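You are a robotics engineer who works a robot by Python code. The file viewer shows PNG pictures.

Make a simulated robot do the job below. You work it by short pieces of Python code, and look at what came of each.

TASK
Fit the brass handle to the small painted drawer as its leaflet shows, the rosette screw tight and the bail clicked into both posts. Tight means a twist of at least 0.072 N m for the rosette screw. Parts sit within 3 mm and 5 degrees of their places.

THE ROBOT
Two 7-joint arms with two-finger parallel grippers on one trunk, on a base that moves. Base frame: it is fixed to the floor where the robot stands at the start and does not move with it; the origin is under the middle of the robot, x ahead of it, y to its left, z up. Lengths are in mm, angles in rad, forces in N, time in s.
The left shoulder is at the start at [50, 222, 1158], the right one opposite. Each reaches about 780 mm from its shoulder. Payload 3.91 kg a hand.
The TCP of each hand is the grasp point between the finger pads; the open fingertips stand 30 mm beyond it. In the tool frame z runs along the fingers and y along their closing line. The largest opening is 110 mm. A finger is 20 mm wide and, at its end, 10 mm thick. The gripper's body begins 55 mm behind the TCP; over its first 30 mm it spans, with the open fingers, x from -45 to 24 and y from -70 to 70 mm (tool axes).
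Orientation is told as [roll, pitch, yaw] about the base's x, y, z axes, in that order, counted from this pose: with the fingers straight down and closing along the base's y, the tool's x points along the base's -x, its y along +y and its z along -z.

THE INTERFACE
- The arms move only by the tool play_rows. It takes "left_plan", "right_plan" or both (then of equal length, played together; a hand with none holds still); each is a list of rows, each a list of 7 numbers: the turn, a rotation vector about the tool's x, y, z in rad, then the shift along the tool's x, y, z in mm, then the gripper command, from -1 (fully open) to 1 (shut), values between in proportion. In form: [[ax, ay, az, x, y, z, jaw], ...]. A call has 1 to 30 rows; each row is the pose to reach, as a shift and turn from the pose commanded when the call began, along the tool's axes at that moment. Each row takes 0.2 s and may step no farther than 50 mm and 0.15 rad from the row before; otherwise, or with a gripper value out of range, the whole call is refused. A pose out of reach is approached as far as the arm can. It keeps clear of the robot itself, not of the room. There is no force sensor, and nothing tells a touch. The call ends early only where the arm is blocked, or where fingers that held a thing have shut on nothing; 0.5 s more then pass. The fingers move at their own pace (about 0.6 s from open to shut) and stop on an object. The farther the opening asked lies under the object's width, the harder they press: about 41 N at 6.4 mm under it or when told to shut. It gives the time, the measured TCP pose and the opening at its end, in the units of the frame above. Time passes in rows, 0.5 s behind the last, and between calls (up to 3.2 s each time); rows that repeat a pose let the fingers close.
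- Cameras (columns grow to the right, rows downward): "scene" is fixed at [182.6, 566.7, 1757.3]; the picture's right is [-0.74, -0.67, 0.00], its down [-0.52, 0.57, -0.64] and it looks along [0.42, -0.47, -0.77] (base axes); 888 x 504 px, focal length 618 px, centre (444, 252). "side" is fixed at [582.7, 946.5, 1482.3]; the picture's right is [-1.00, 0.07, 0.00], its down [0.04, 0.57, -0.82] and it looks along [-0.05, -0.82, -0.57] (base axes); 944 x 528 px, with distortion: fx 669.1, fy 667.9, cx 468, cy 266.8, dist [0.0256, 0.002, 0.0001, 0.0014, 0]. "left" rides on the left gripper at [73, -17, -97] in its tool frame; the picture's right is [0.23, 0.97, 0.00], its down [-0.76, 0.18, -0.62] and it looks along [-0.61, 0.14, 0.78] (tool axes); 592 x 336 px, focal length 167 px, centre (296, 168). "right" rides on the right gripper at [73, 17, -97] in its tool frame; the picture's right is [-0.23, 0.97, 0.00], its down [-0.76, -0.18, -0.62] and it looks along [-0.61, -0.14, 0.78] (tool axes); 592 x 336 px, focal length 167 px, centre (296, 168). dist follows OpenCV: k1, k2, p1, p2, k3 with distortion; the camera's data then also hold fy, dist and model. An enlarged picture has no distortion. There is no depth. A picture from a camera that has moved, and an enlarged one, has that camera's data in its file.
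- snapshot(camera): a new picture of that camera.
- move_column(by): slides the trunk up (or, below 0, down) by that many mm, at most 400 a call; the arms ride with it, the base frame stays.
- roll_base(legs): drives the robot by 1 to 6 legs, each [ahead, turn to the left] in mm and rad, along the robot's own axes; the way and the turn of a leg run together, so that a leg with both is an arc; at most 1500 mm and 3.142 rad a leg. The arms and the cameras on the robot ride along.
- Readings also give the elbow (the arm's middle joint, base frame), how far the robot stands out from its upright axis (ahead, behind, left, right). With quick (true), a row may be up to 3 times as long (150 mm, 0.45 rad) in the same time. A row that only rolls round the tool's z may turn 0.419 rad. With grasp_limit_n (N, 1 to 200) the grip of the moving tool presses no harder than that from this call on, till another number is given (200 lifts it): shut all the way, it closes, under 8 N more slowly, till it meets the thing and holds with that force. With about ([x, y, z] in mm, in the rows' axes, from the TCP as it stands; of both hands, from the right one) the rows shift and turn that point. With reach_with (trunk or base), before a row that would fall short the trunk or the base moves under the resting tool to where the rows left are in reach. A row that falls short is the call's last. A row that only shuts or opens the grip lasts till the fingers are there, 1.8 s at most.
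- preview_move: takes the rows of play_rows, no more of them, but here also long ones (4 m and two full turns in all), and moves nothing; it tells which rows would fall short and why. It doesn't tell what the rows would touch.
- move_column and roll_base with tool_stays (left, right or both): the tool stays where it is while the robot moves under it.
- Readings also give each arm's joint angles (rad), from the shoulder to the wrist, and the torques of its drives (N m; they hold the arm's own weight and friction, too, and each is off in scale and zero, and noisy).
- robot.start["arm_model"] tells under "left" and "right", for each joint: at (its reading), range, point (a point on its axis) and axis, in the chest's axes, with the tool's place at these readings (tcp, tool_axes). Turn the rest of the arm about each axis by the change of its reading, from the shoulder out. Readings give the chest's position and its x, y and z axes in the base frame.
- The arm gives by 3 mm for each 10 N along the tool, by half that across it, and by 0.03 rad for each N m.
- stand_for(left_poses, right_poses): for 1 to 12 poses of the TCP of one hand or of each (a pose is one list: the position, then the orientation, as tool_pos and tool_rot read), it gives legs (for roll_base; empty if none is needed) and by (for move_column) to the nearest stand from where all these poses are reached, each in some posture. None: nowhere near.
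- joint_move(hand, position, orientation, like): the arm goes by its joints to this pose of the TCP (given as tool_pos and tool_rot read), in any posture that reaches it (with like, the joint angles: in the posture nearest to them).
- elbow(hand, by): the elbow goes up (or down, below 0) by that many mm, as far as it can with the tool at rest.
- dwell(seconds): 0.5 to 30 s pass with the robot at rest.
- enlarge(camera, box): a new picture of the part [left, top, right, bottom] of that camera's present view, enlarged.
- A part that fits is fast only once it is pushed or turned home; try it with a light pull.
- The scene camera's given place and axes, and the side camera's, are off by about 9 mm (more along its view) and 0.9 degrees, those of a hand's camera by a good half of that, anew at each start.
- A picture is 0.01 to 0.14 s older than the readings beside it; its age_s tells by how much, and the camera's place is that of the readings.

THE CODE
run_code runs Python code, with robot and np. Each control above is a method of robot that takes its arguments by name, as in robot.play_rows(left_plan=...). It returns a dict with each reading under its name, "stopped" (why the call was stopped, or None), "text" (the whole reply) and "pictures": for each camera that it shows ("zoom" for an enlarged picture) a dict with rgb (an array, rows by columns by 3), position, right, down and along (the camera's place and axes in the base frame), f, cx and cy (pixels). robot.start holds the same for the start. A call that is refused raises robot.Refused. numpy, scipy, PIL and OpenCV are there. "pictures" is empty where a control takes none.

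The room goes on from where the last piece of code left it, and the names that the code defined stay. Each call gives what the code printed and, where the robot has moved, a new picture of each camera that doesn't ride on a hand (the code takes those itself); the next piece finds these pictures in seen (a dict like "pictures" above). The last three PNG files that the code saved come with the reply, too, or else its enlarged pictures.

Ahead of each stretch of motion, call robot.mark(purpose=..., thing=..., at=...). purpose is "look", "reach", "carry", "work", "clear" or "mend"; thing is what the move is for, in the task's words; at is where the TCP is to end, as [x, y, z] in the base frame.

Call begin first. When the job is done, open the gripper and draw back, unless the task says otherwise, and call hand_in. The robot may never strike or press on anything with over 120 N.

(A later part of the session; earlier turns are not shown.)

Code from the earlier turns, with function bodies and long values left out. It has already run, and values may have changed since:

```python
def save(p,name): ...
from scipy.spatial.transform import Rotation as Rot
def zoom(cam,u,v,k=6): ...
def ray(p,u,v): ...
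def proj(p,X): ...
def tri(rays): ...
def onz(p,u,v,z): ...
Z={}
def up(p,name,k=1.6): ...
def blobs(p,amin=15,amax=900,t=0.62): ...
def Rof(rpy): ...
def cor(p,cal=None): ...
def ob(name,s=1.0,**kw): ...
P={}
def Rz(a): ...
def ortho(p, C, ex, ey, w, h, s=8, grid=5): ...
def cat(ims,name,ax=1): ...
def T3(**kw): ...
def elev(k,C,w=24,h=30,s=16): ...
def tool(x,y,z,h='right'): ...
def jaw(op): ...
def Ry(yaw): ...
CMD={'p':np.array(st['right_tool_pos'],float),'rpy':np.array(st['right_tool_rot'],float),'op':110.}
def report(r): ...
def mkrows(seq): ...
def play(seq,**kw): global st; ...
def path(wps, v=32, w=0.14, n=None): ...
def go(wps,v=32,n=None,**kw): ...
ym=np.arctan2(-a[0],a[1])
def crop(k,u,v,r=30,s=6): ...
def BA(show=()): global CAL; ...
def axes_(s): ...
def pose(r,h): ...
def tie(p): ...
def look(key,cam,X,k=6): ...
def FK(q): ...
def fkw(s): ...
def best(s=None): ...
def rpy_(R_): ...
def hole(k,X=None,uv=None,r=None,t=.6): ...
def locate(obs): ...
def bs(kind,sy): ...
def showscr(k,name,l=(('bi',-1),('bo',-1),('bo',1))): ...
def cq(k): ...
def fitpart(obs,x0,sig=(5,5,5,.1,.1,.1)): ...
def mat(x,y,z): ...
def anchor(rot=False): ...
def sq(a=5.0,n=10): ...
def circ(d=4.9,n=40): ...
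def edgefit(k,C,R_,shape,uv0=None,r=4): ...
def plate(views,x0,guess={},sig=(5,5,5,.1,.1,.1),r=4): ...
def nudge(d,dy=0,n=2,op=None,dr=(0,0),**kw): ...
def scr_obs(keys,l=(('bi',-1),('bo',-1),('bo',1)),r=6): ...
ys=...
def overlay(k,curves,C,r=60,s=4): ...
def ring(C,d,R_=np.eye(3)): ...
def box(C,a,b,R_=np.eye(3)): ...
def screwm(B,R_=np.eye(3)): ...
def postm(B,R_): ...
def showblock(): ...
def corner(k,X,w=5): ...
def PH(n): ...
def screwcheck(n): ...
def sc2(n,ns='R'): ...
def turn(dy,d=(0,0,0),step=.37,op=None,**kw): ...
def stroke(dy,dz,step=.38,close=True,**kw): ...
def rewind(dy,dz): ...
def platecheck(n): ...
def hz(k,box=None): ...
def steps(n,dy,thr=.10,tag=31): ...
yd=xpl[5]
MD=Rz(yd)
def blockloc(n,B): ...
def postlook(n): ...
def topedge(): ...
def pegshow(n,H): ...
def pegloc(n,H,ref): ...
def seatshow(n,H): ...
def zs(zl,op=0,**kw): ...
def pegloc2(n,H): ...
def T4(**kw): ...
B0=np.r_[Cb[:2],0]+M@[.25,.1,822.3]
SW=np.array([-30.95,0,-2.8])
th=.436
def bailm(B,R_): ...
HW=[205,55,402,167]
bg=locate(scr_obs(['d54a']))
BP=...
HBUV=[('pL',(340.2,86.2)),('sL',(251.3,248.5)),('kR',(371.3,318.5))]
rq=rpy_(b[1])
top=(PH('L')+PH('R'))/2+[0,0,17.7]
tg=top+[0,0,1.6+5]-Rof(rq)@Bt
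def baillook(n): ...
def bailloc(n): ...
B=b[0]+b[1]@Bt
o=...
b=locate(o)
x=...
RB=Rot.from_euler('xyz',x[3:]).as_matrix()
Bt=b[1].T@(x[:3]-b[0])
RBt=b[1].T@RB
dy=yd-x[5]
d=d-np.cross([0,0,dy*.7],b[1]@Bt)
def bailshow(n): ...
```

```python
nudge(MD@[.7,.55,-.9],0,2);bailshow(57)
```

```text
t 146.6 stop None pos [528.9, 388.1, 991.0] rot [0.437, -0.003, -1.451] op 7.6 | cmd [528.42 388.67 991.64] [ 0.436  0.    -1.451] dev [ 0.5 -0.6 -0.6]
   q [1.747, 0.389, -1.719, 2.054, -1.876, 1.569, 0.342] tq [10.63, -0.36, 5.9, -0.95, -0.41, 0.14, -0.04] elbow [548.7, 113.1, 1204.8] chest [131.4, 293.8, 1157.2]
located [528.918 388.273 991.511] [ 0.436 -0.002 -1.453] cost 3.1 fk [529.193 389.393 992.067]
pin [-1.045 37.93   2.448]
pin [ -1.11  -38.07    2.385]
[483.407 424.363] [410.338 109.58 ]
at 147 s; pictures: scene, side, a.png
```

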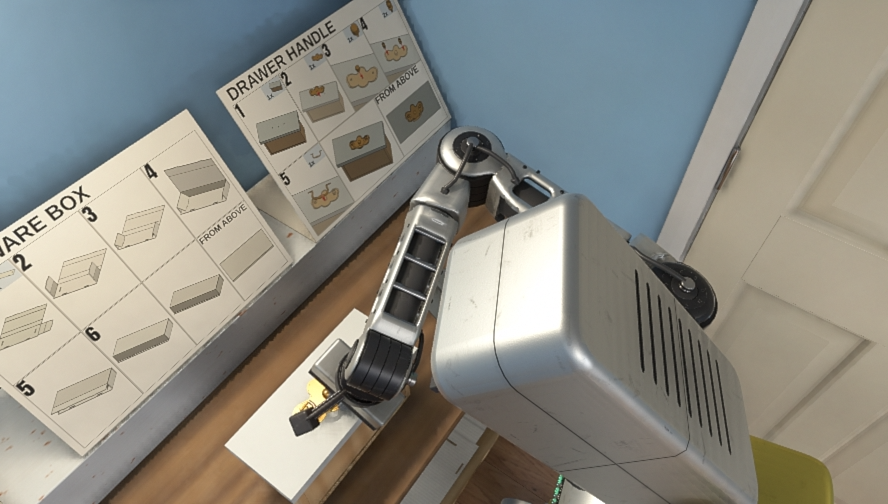

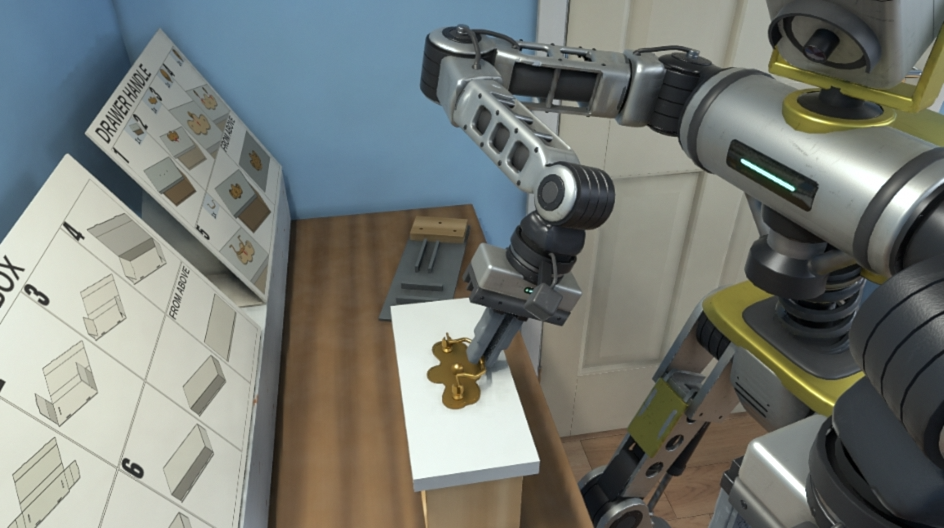

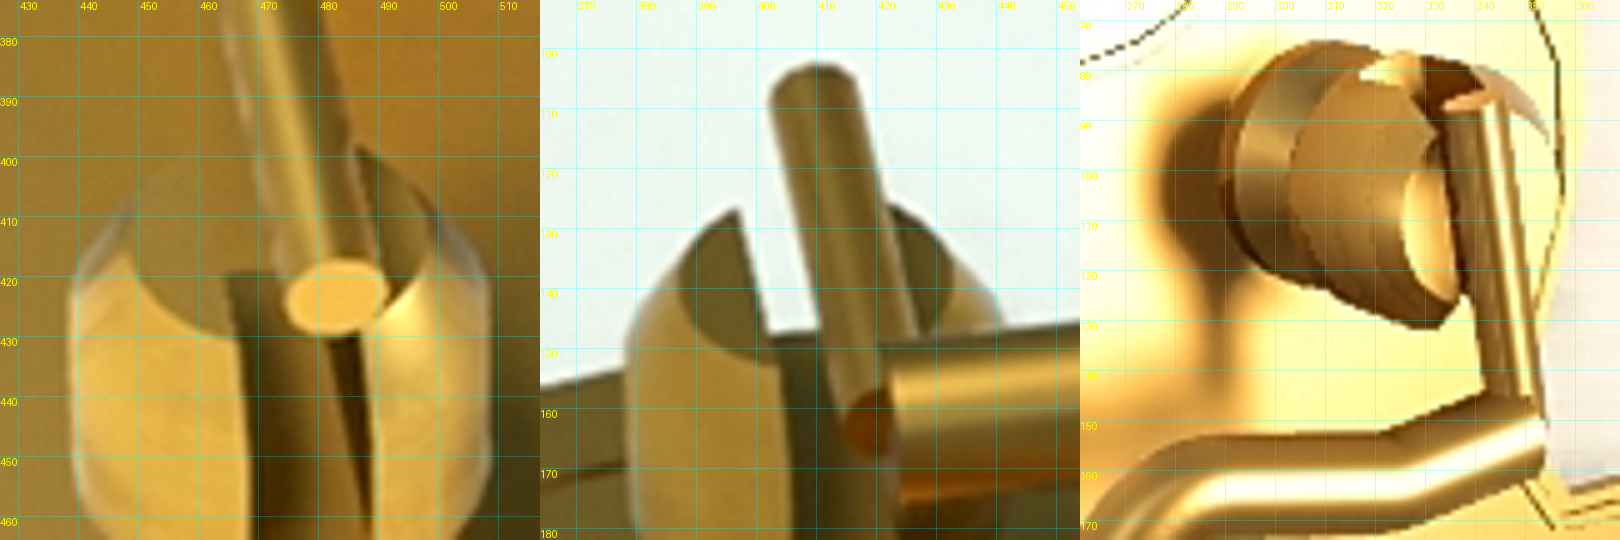

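```python
p=CMD['p']+MD@[.7,0,0];rp=CMD['rpy'].copy()
play([(p+[0,0,-.4],rp,0),(p+[0,0,-1.8],rp,0),(p+[0,0,-3.3],rp,0)]);bailshow(58)
```

```text
t 147.5 stop None pos [531.5, 387.7, 986.5] rot [0.437, -0.003, -1.451] op 7.6 | cmd [529.11 388.75 988.34] [ 0.436  0.    -1.451] dev [ 2.4 -1.  -1.8]
   q [1.74, 0.391, -1.726, 2.054, -1.887, 1.564, 0.342] tq [10.64, 0.66, 5.53, -0.72, -0.51, 0.1, 0.01] elbow [551.6, 111.8, 1204.4] chest [131.4, 293.8, 1157.2]
located [530.235 387.958 987.725] [ 0.437 -0.003 -1.453] cost 4.2 fk [530.204 388.803 988.285]
pin [ 0.26  37.43  -1.342]
pin [  0.156 -38.57   -1.35 ]
[475.92  438.549] [403.969 123.178]
at 148 s; pictures: scene, side, a.png
```

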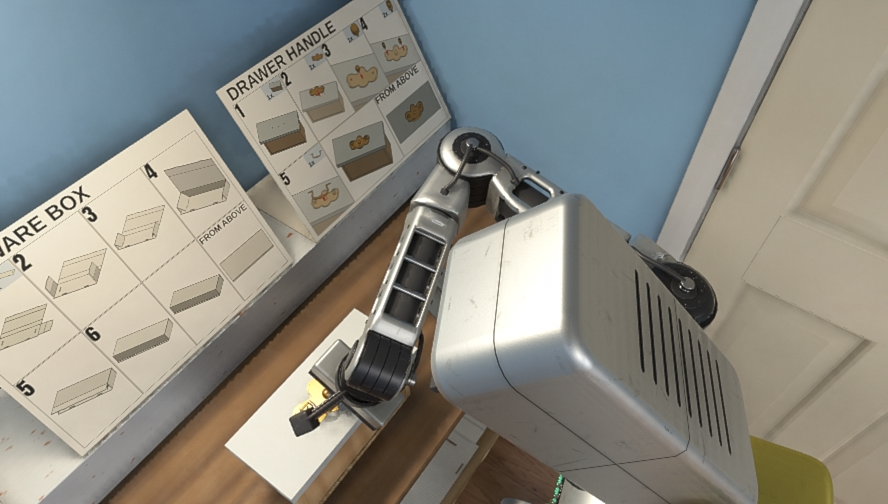

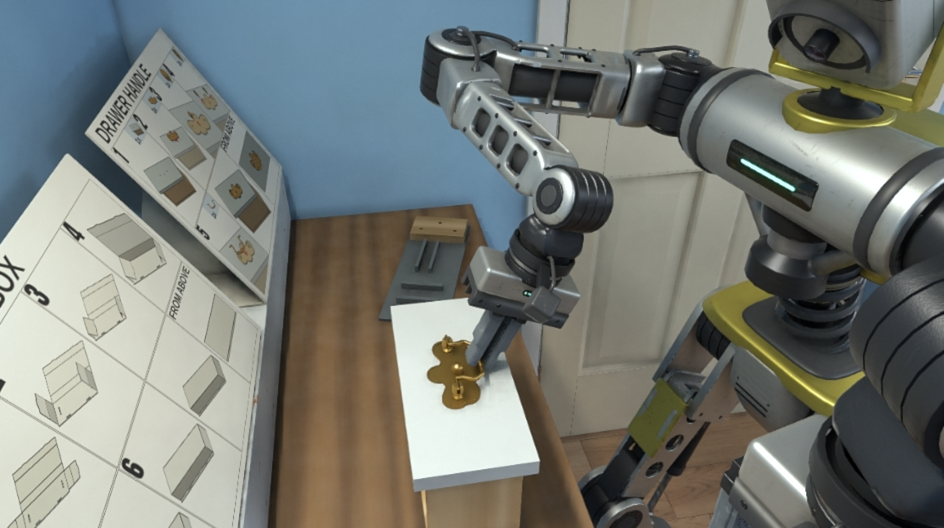

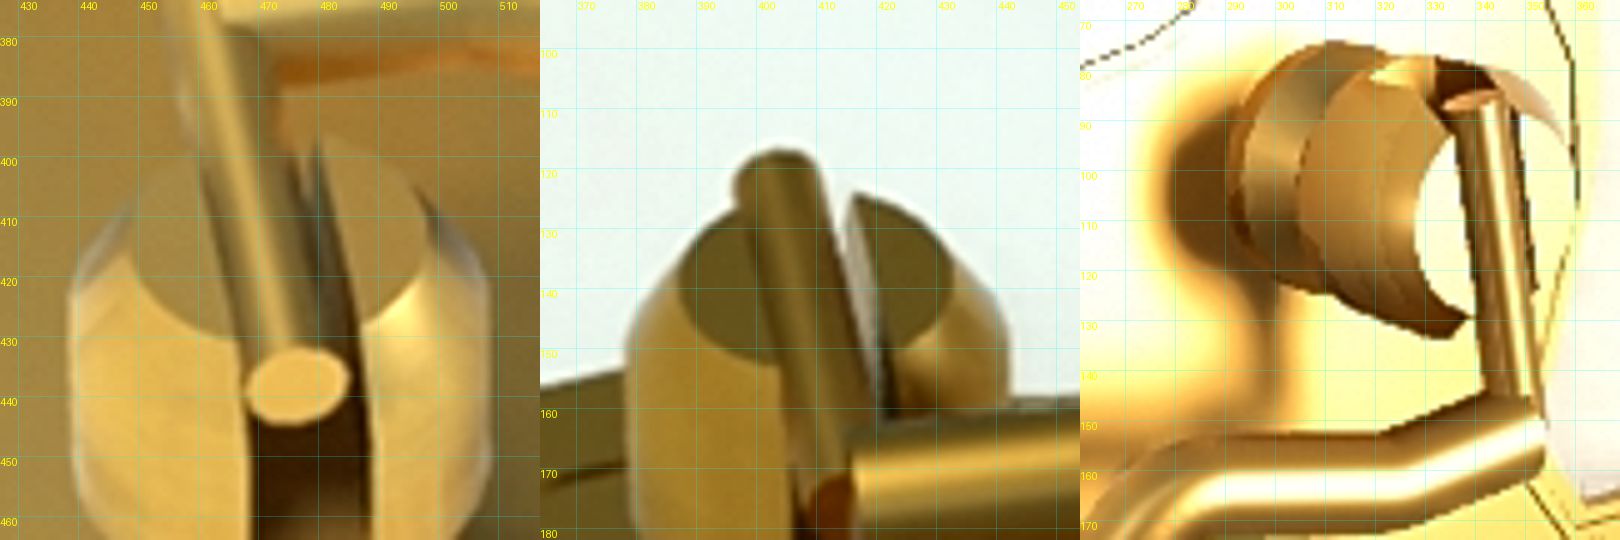

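```python
robot.mark(purpose='work',thing='bail',at=[530,388.4,982.6])
nudge(MD@[-.1,.4,-5.2],0,4,grasp_limit_n=200);bailshow(59)
q=cq('d59');print([(z,proj(q,top+MD@[0,43.6,z]).round(1),proj(q,top+MD@[0,-43.6,z]).round(1)) for z in(-2,-4,-6.3)]);save(Z['d59'],'b.png');up(Z['r59'],'c.png',2)
```

```text
t 148.8 stop None pos [530.5, 388.4, 983.5] rot [0.438, -0.005, -1.454] op 7.6 | cmd [528.97 389.13 983.14] [ 0.436  0.    -1.451] dev [ 1.5 -0.7  0.4]
   q [1.731, 0.386, -1.733, 2.053, -1.899, 1.56, 0.349] tq [10.09, 0.23, 5.05, -0.36, -0.34, -0.05, -0.04] elbow [551.4, 115.6, 1198.5] chest [131.3, 293.7, 1157.2]
located [529.816 389.156 983.629] [ 0.439 -0.005 -1.454] cost 3.5 fk [529.474 389.743 983.729]
pin [ 0.058 38.594 -5.418]
pin [ -0.117 -37.406  -5.297]
[478.3   459.358] [406.654 142.067]
[(-2, array([478. , 443.3]), array([405.2, 127.5])), (-4, array([478.1, 451.3]), array([405.4, 135.2])), (-6.3, array([478.2, 460.4]), array([405.7, 144.1]))]
at 149 s; pictures: scene, side, a.png, b.png, c.png
```

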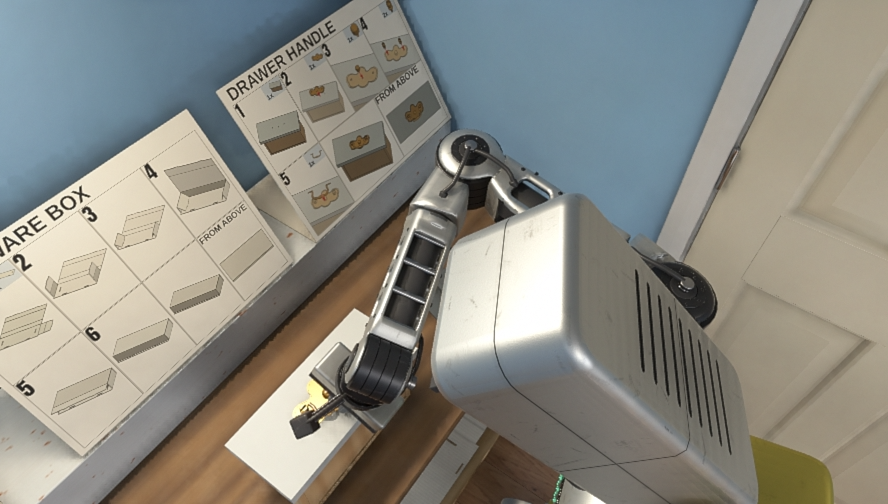

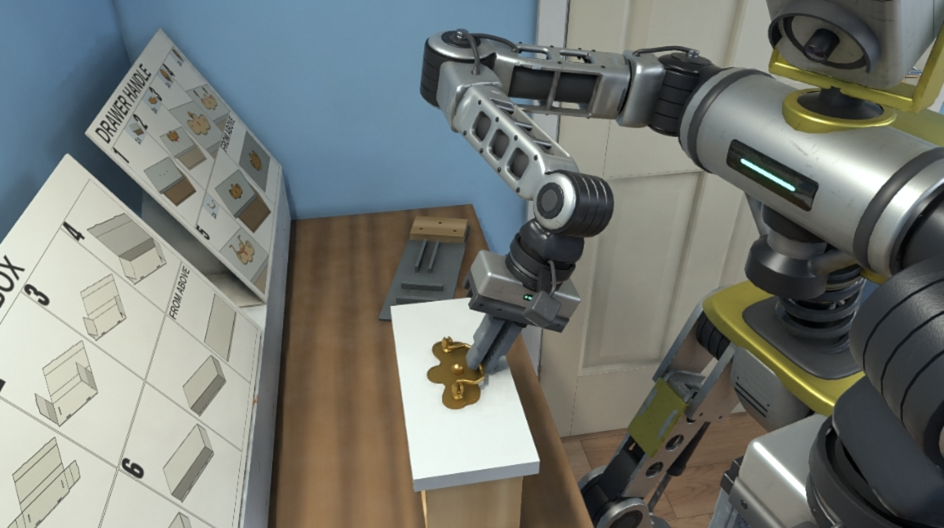

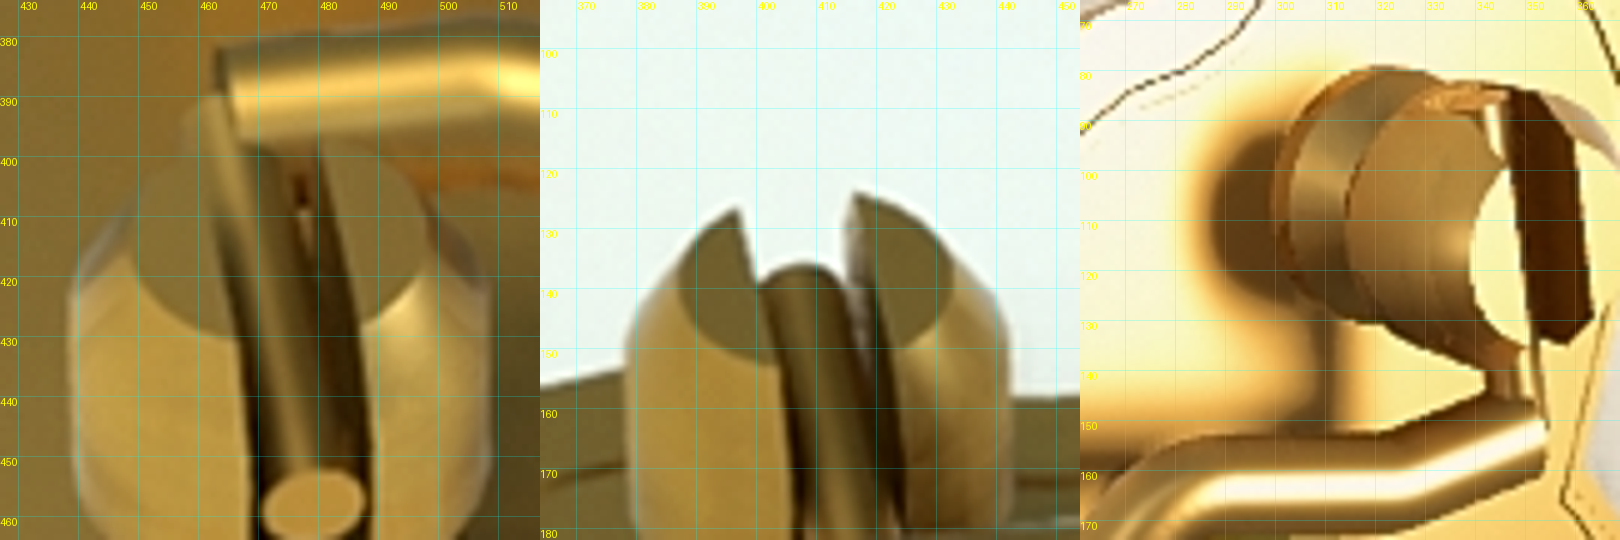

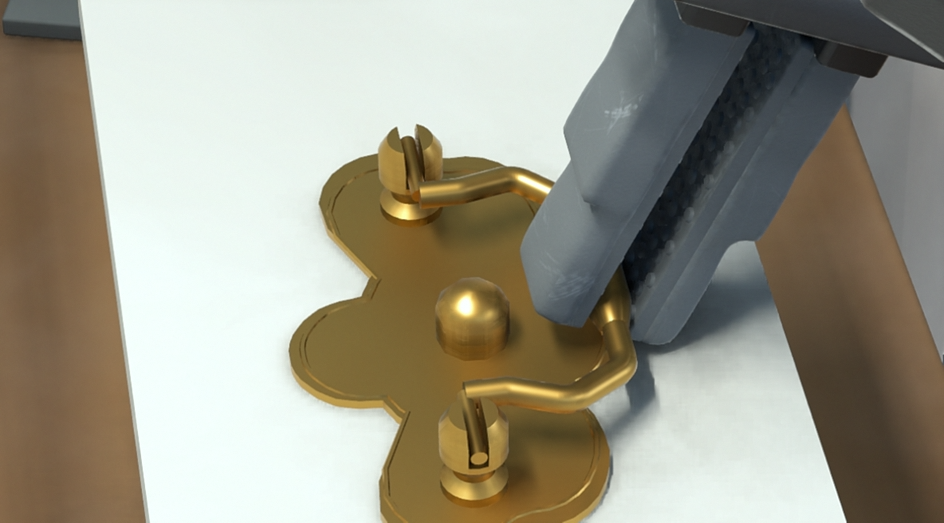

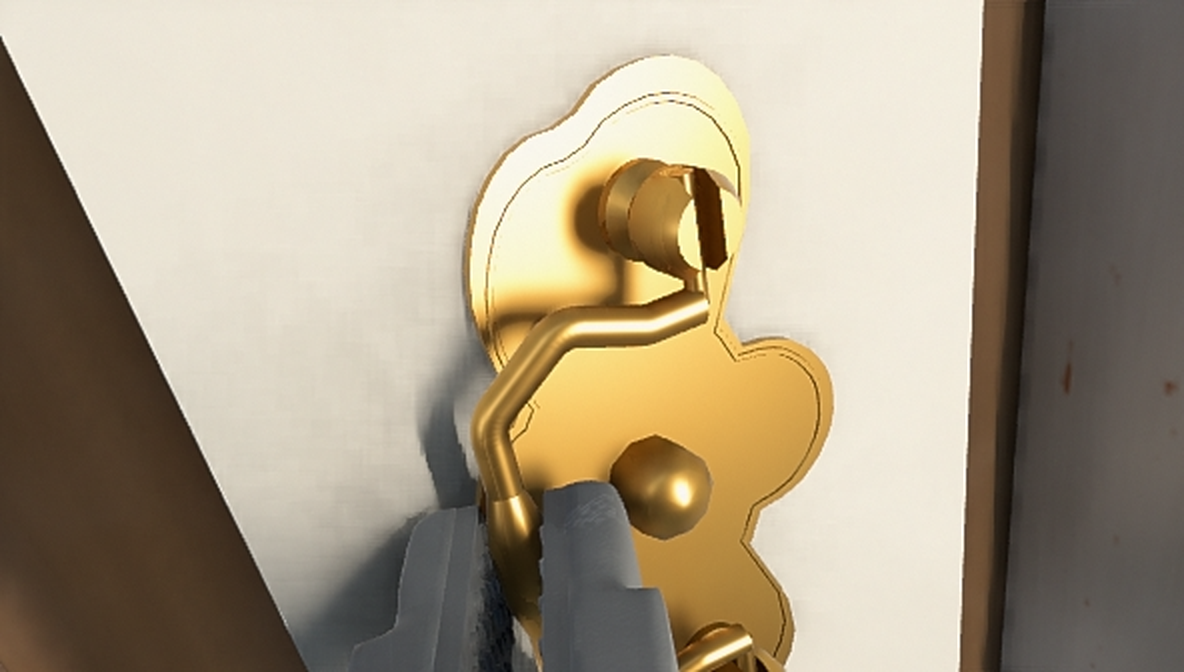

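```python
def bailshow(n):
    baillook(n);bailloc(n);b=best();B=b[0]+b[1]@Bt;RB=b[1]@RBt
    for s in(1,-1):print('pin',MD.T@(B+RB@[0,38*s,0]-top))
    return np.concatenate([crop('d%d'%n,478,455,24,8),crop('d%d'%n,420,190,24,8),crop('d%d'%n,408,140,24,8),crop('r%d'%n,335,150,24,8),crop('r%d'%n,255,245,24,8)],1)
i0=bailshow(59);nudge([0,0,-2.0],0,2);i1=bailshow(60);cat([i0,i1],'a.png',0)
```

```text
located [529.838 389.154 983.635] [ 0.439 -0.005 -1.454] cost 3.5 fk [529.474 389.743 983.729]
pin [ 0.082 38.588 -5.411]
pin [ -0.095 -37.412  -5.291]
t 149.4 stop None pos [530.2, 387.9, 982.5] rot [0.438, -0.005, -1.454] op 7.6 | cmd [528.97 389.13 981.14] [ 0.436  0.    -1.451] dev [ 1.2 -1.2  1.4]
   q [1.73, 0.387, -1.735, 2.054, -1.901, 1.56, 0.349] tq [8.81, 0.15, 4.28, -0.19, -0.18, -0.4, 0.03] elbow [553.1, 110.9, 1198.0] chest [131.2, 293.6, 1157.2]
located [529.948 388.299 982.706] [ 0.438 -0.003 -1.455] cost 1.2 fk [529.666 389.129 982.932]
pin [ 0.106 37.739 -6.289]
pin [ -0.122 -38.261  -6.32 ]
at 149 s; pictures: scene, side, a.png
```

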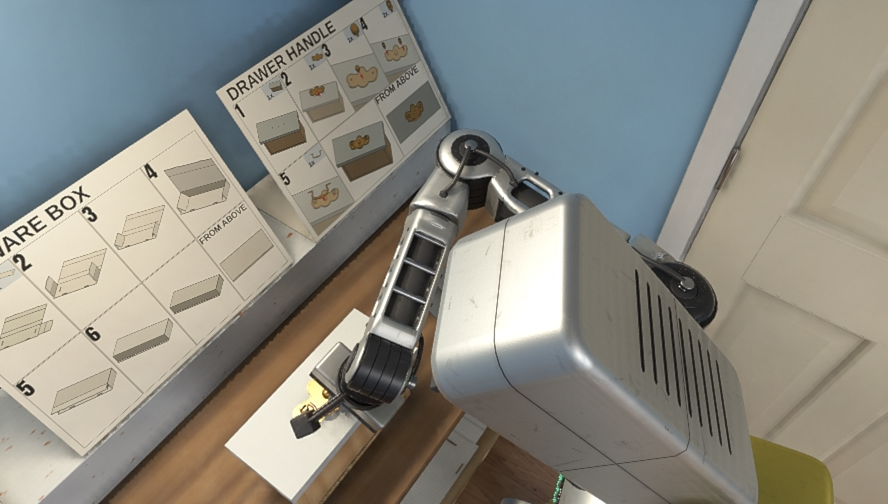

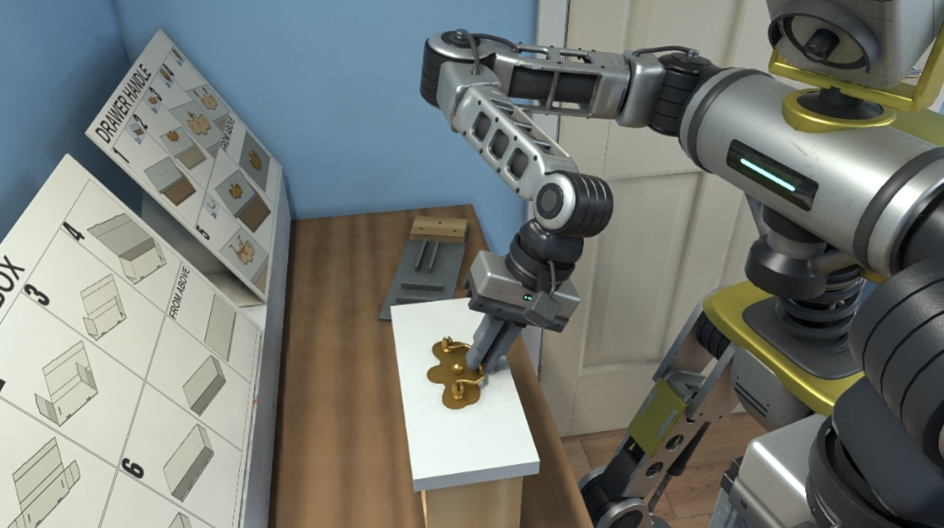

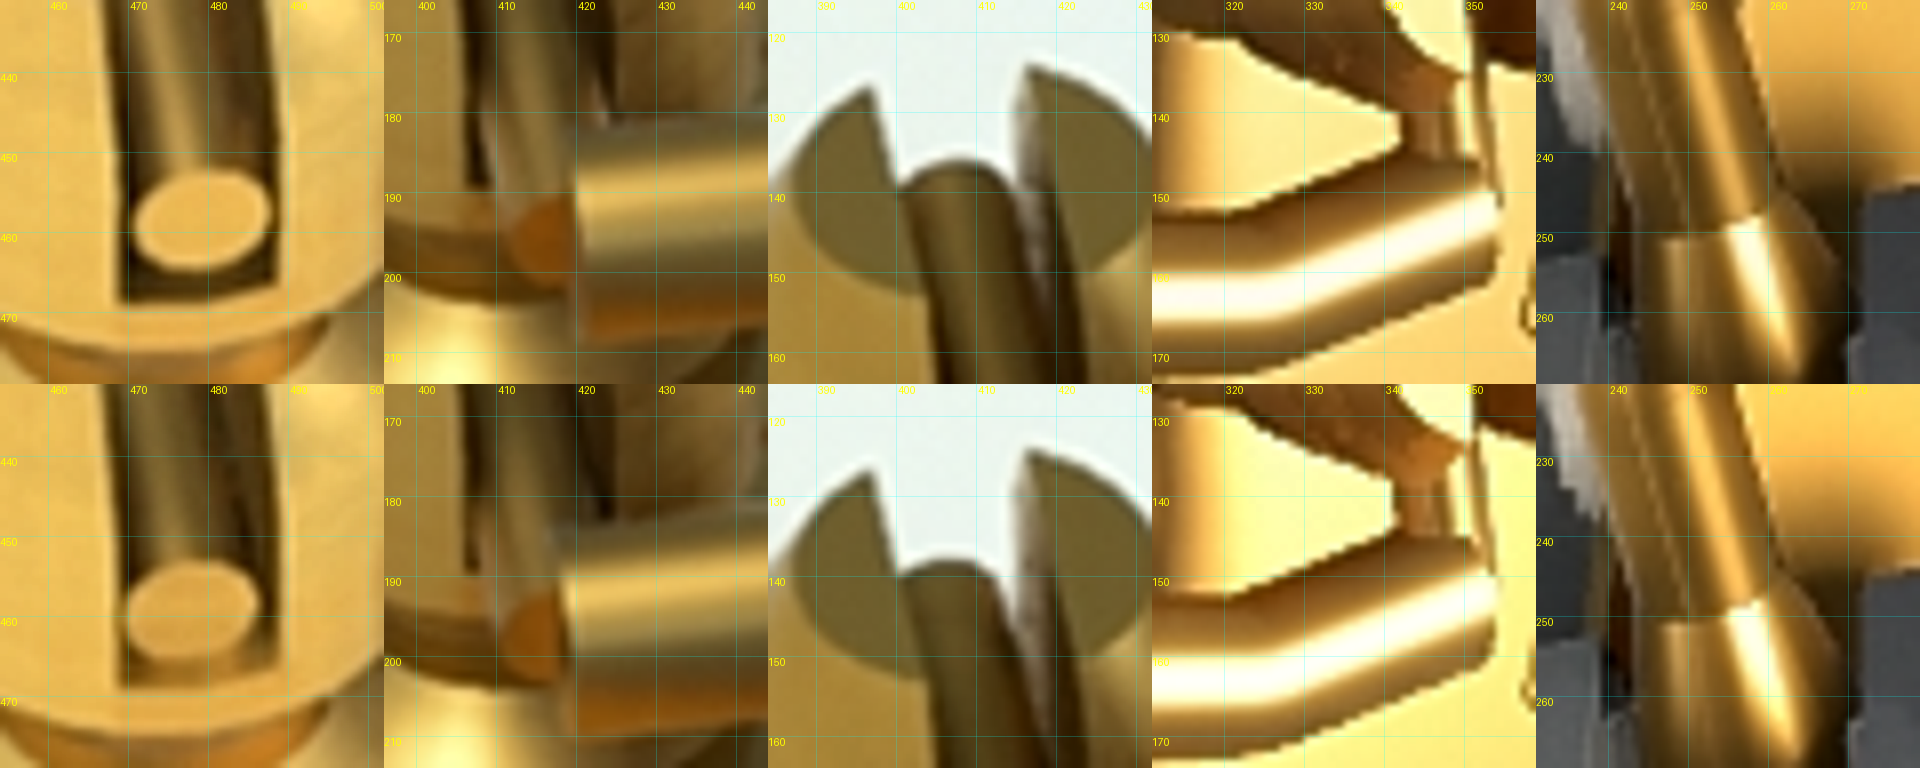

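```python
zs([979.8,982.4,984.9]);i2=bailshow(61);cat([i1,i2],'a.png',0)
```

```text
t 150.2 stop None pos [530.3, 387.9, 982.6] rot [0.437, -0.004, -1.454] op 7.6 | cmd [528.97 389.13 984.9 ] [ 0.436  0.    -1.451] dev [ 1.3 -1.2 -2.3]
   q [1.731, 0.389, -1.733, 2.054, -1.899, 1.56, 0.349] tq [11.68, 0.25, 6.4, -0.45, -0.2, 0.08, -0.09] elbow [551.8, 112.3, 1199.4] chest [131.6, 293.8, 1157.1]
located [529.93 388.29 982.78] [ 0.437 -0.002 -1.454] cost 1.2 fk [529.995 388.958 983.774]
pin [ 0.048 37.755 -6.256]
pin [ -0.153 -38.245  -6.311]
at 150 s; pictures: scene, side, a.png
```

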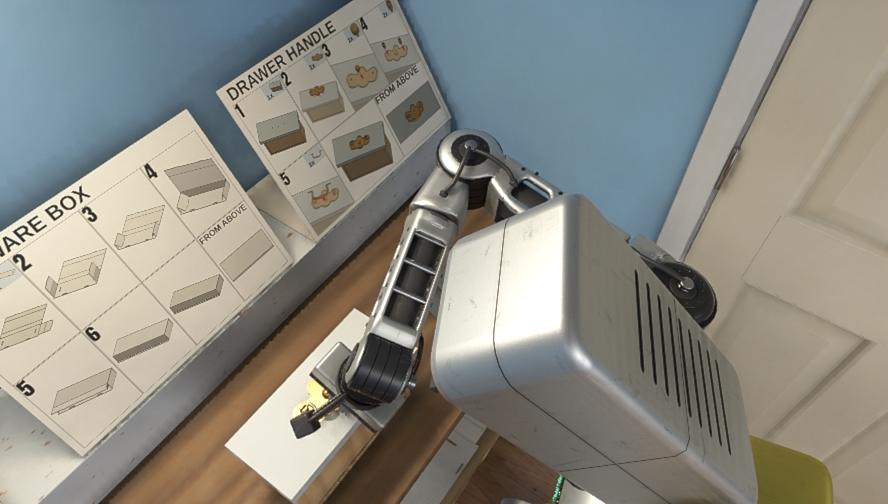

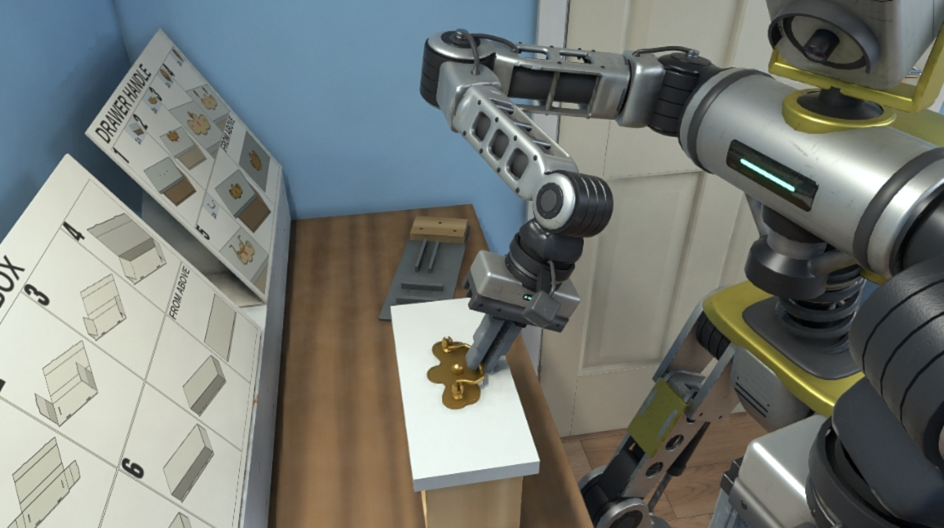

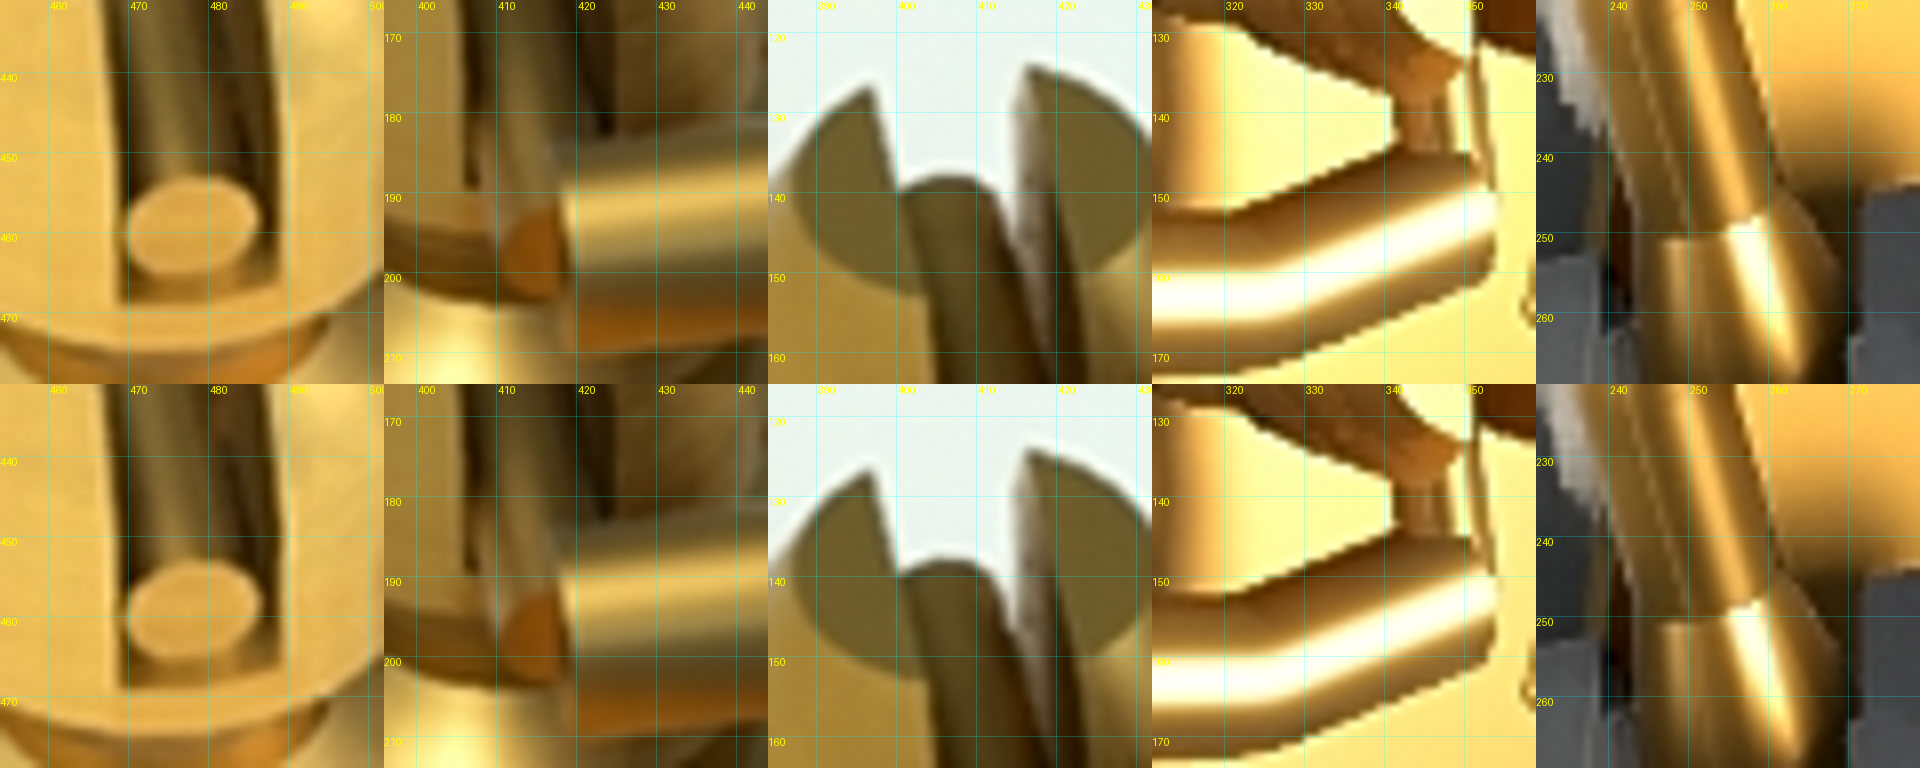

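```python
ax=Rof(CMD['rpy'])[:,2];rp=CMD['rpy'].copy();end=CMD['p']-95*ax+[-35,-40,0]
robot.mark(purpose='clear',thing='bail',at=[*map(float,end)])
nudge([0,0,-1.0],0,1,op=15);p=CMD['p'].copy()
go([(p-16*ax,rp,15),(p-45*ax,rp,40),(end,[.25,0,rp[2]],80)],v=20)
look('d62','side',P['hC']+[0,0,20]);look('s62','scene',P['hC']+[0,0,10]);save(Z['d62'],'a.png');save(Z['s62'],'b.png')
Bn=top+[0,0,-6]
cat([overlay(k,bailm(Bn,MD)+postm(PH('L'),MD)+postm(PH('R'),MD)+[ring(PH('C'),14)],Bn+MD@[-8,0,-3],220,2) for k in('d62','s62')],'c.png')
```

```text
t 150.8 stop None pos [531.3, 389.0, 983.9] rot [0.437, -0.004, -1.454] op 14.6 | cmd [528.97 389.13 983.9 ] [ 0.436  0.    -1.451] dev [ 2.3 -0.1  0. ]
   q [1.731, 0.387, -1.731, 2.049, -1.895, 1.559, 0.344] tq [11.15, -0.3, 5.64, -0.52, -0.41, 0.15, -0.04] elbow [547.5, 113.5, 1198.3] chest [131.4, 293.8, 1157.2]
8 rows
t 152.7 stop None pos [455.8, 344.2, 1071.0] rot [0.253, 0.002, -1.448] op 78.6 | cmd [ 454.14  344.32 1071.01] [ 0.25   0.    -1.451] dev [ 1.7 -0.1 -0. ]
   q [1.878, 0.48, -1.475, 2.224, -1.443, 1.693, 0.407] tq [9.08, 0.08, 4.95, -2.3, -0.19, 0.06, -0.04] elbow [541.8, 83.0, 1241.9] chest [131.5, 294.8, 1158.6]
at 153 s; pictures: scene, side, a.png, b.png, c.png
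```

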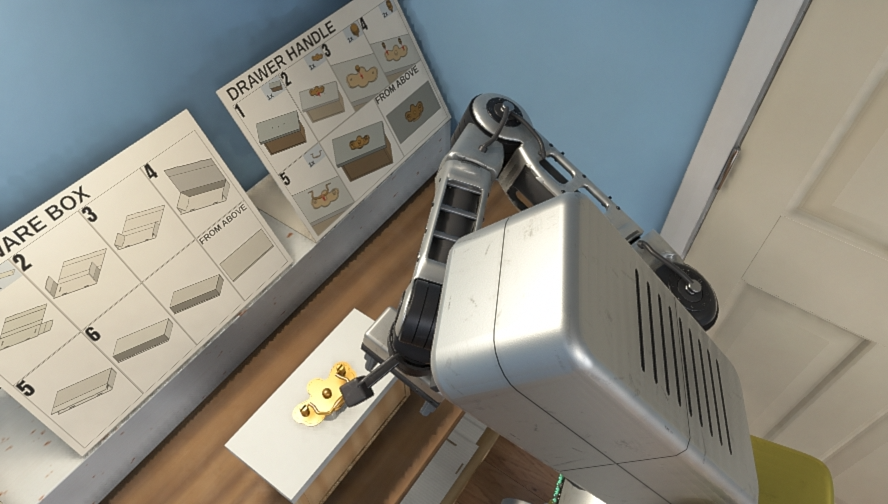

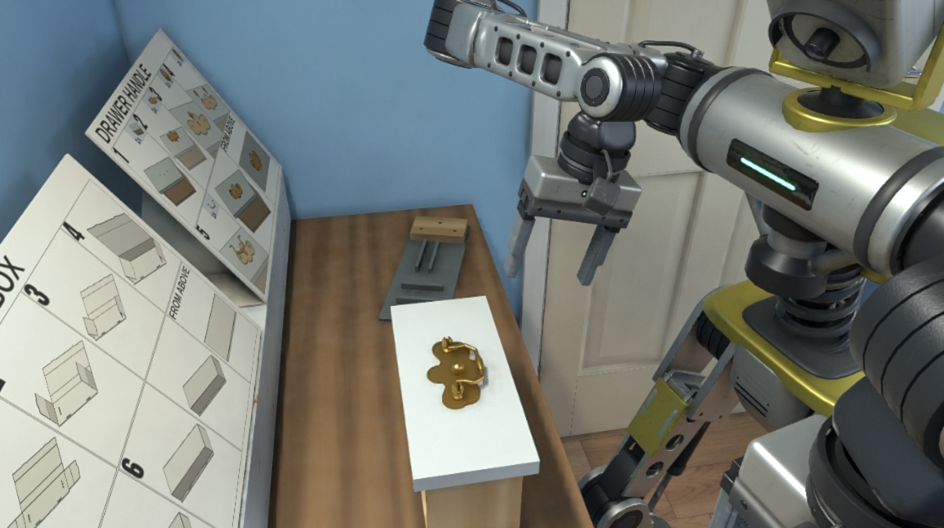

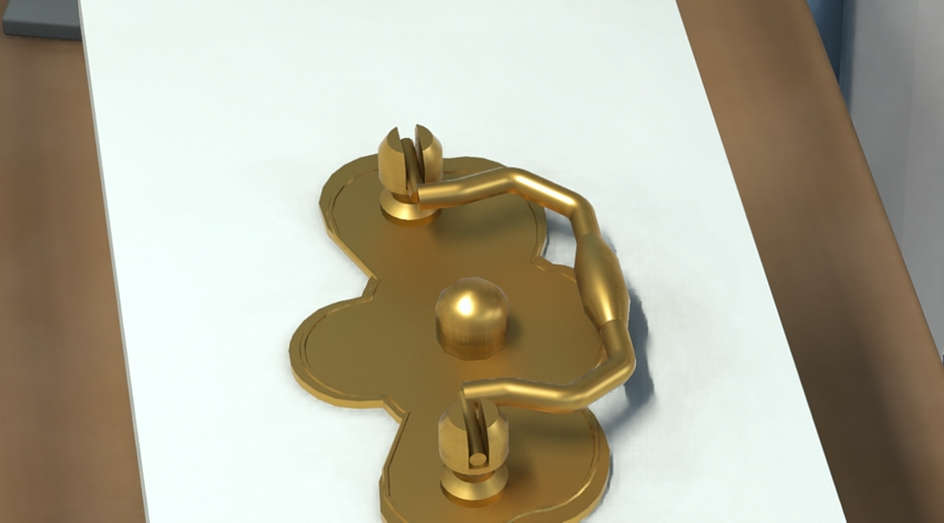

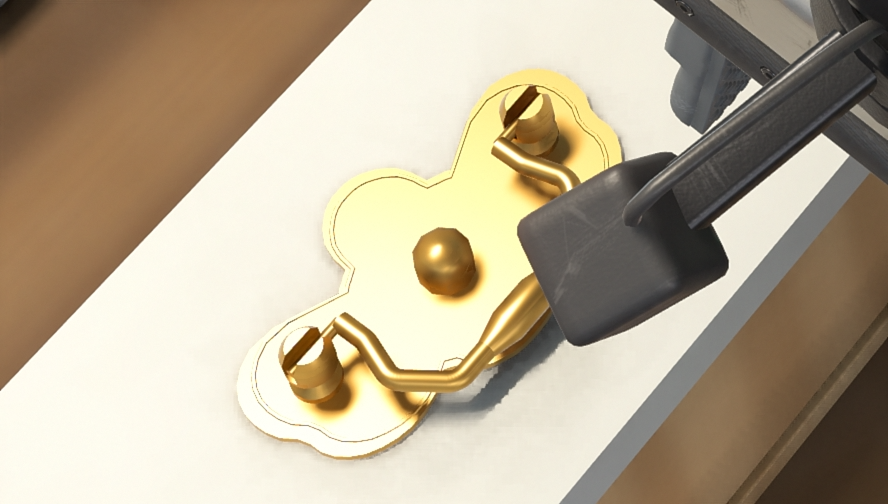

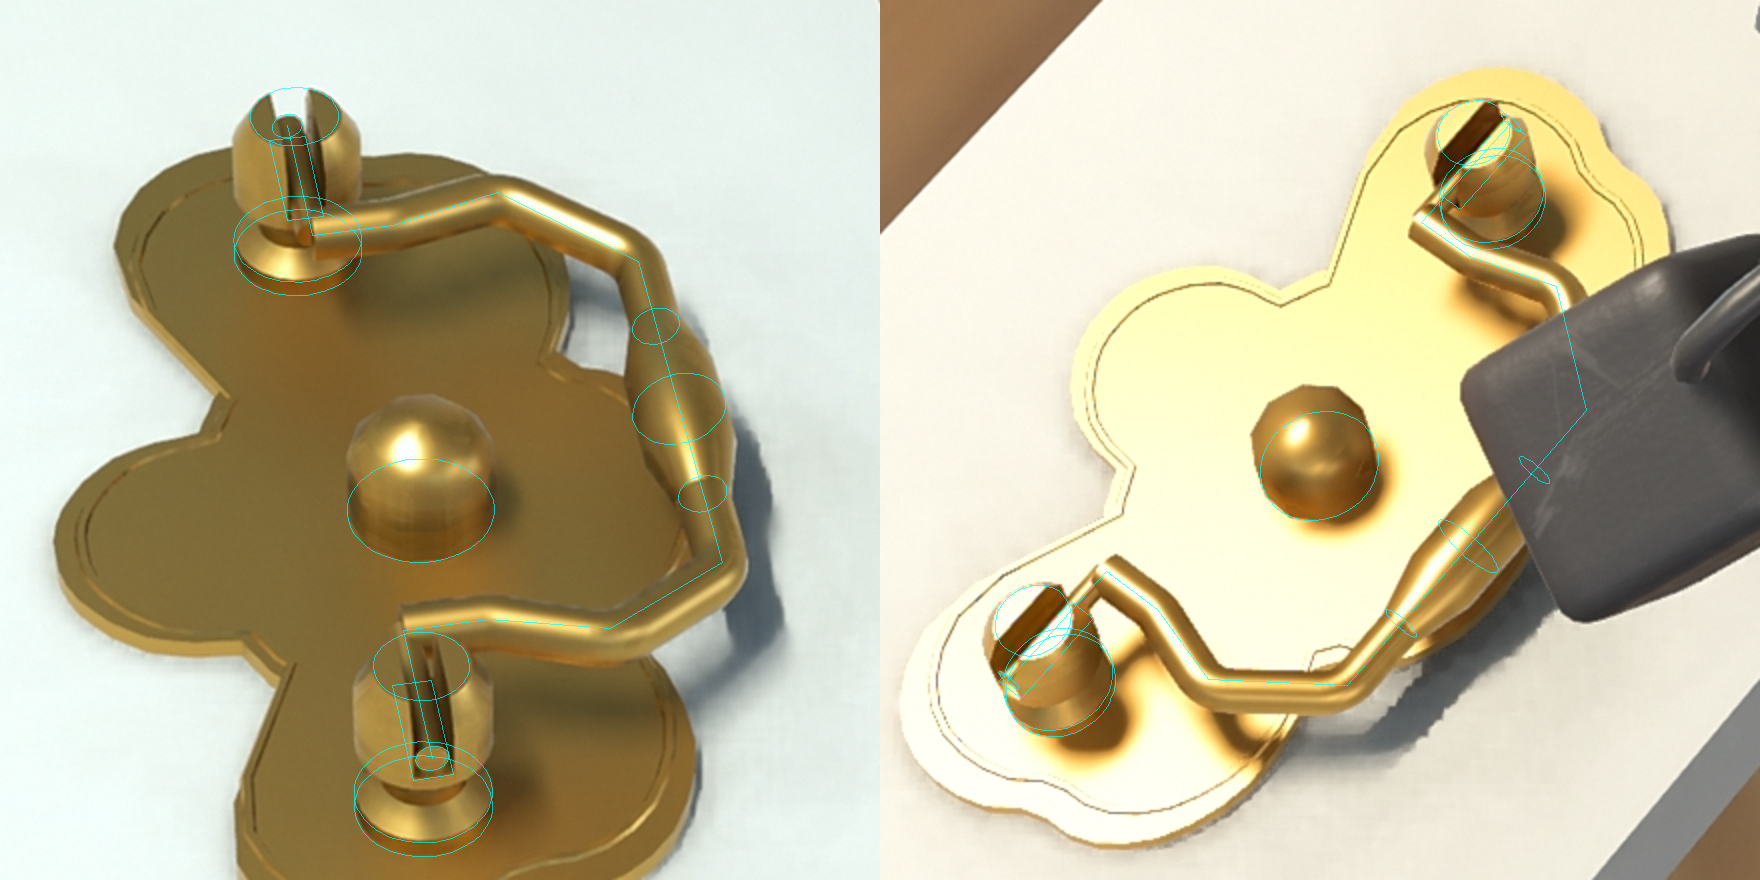

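Request:
hand_in()

```text
Handed in.
```

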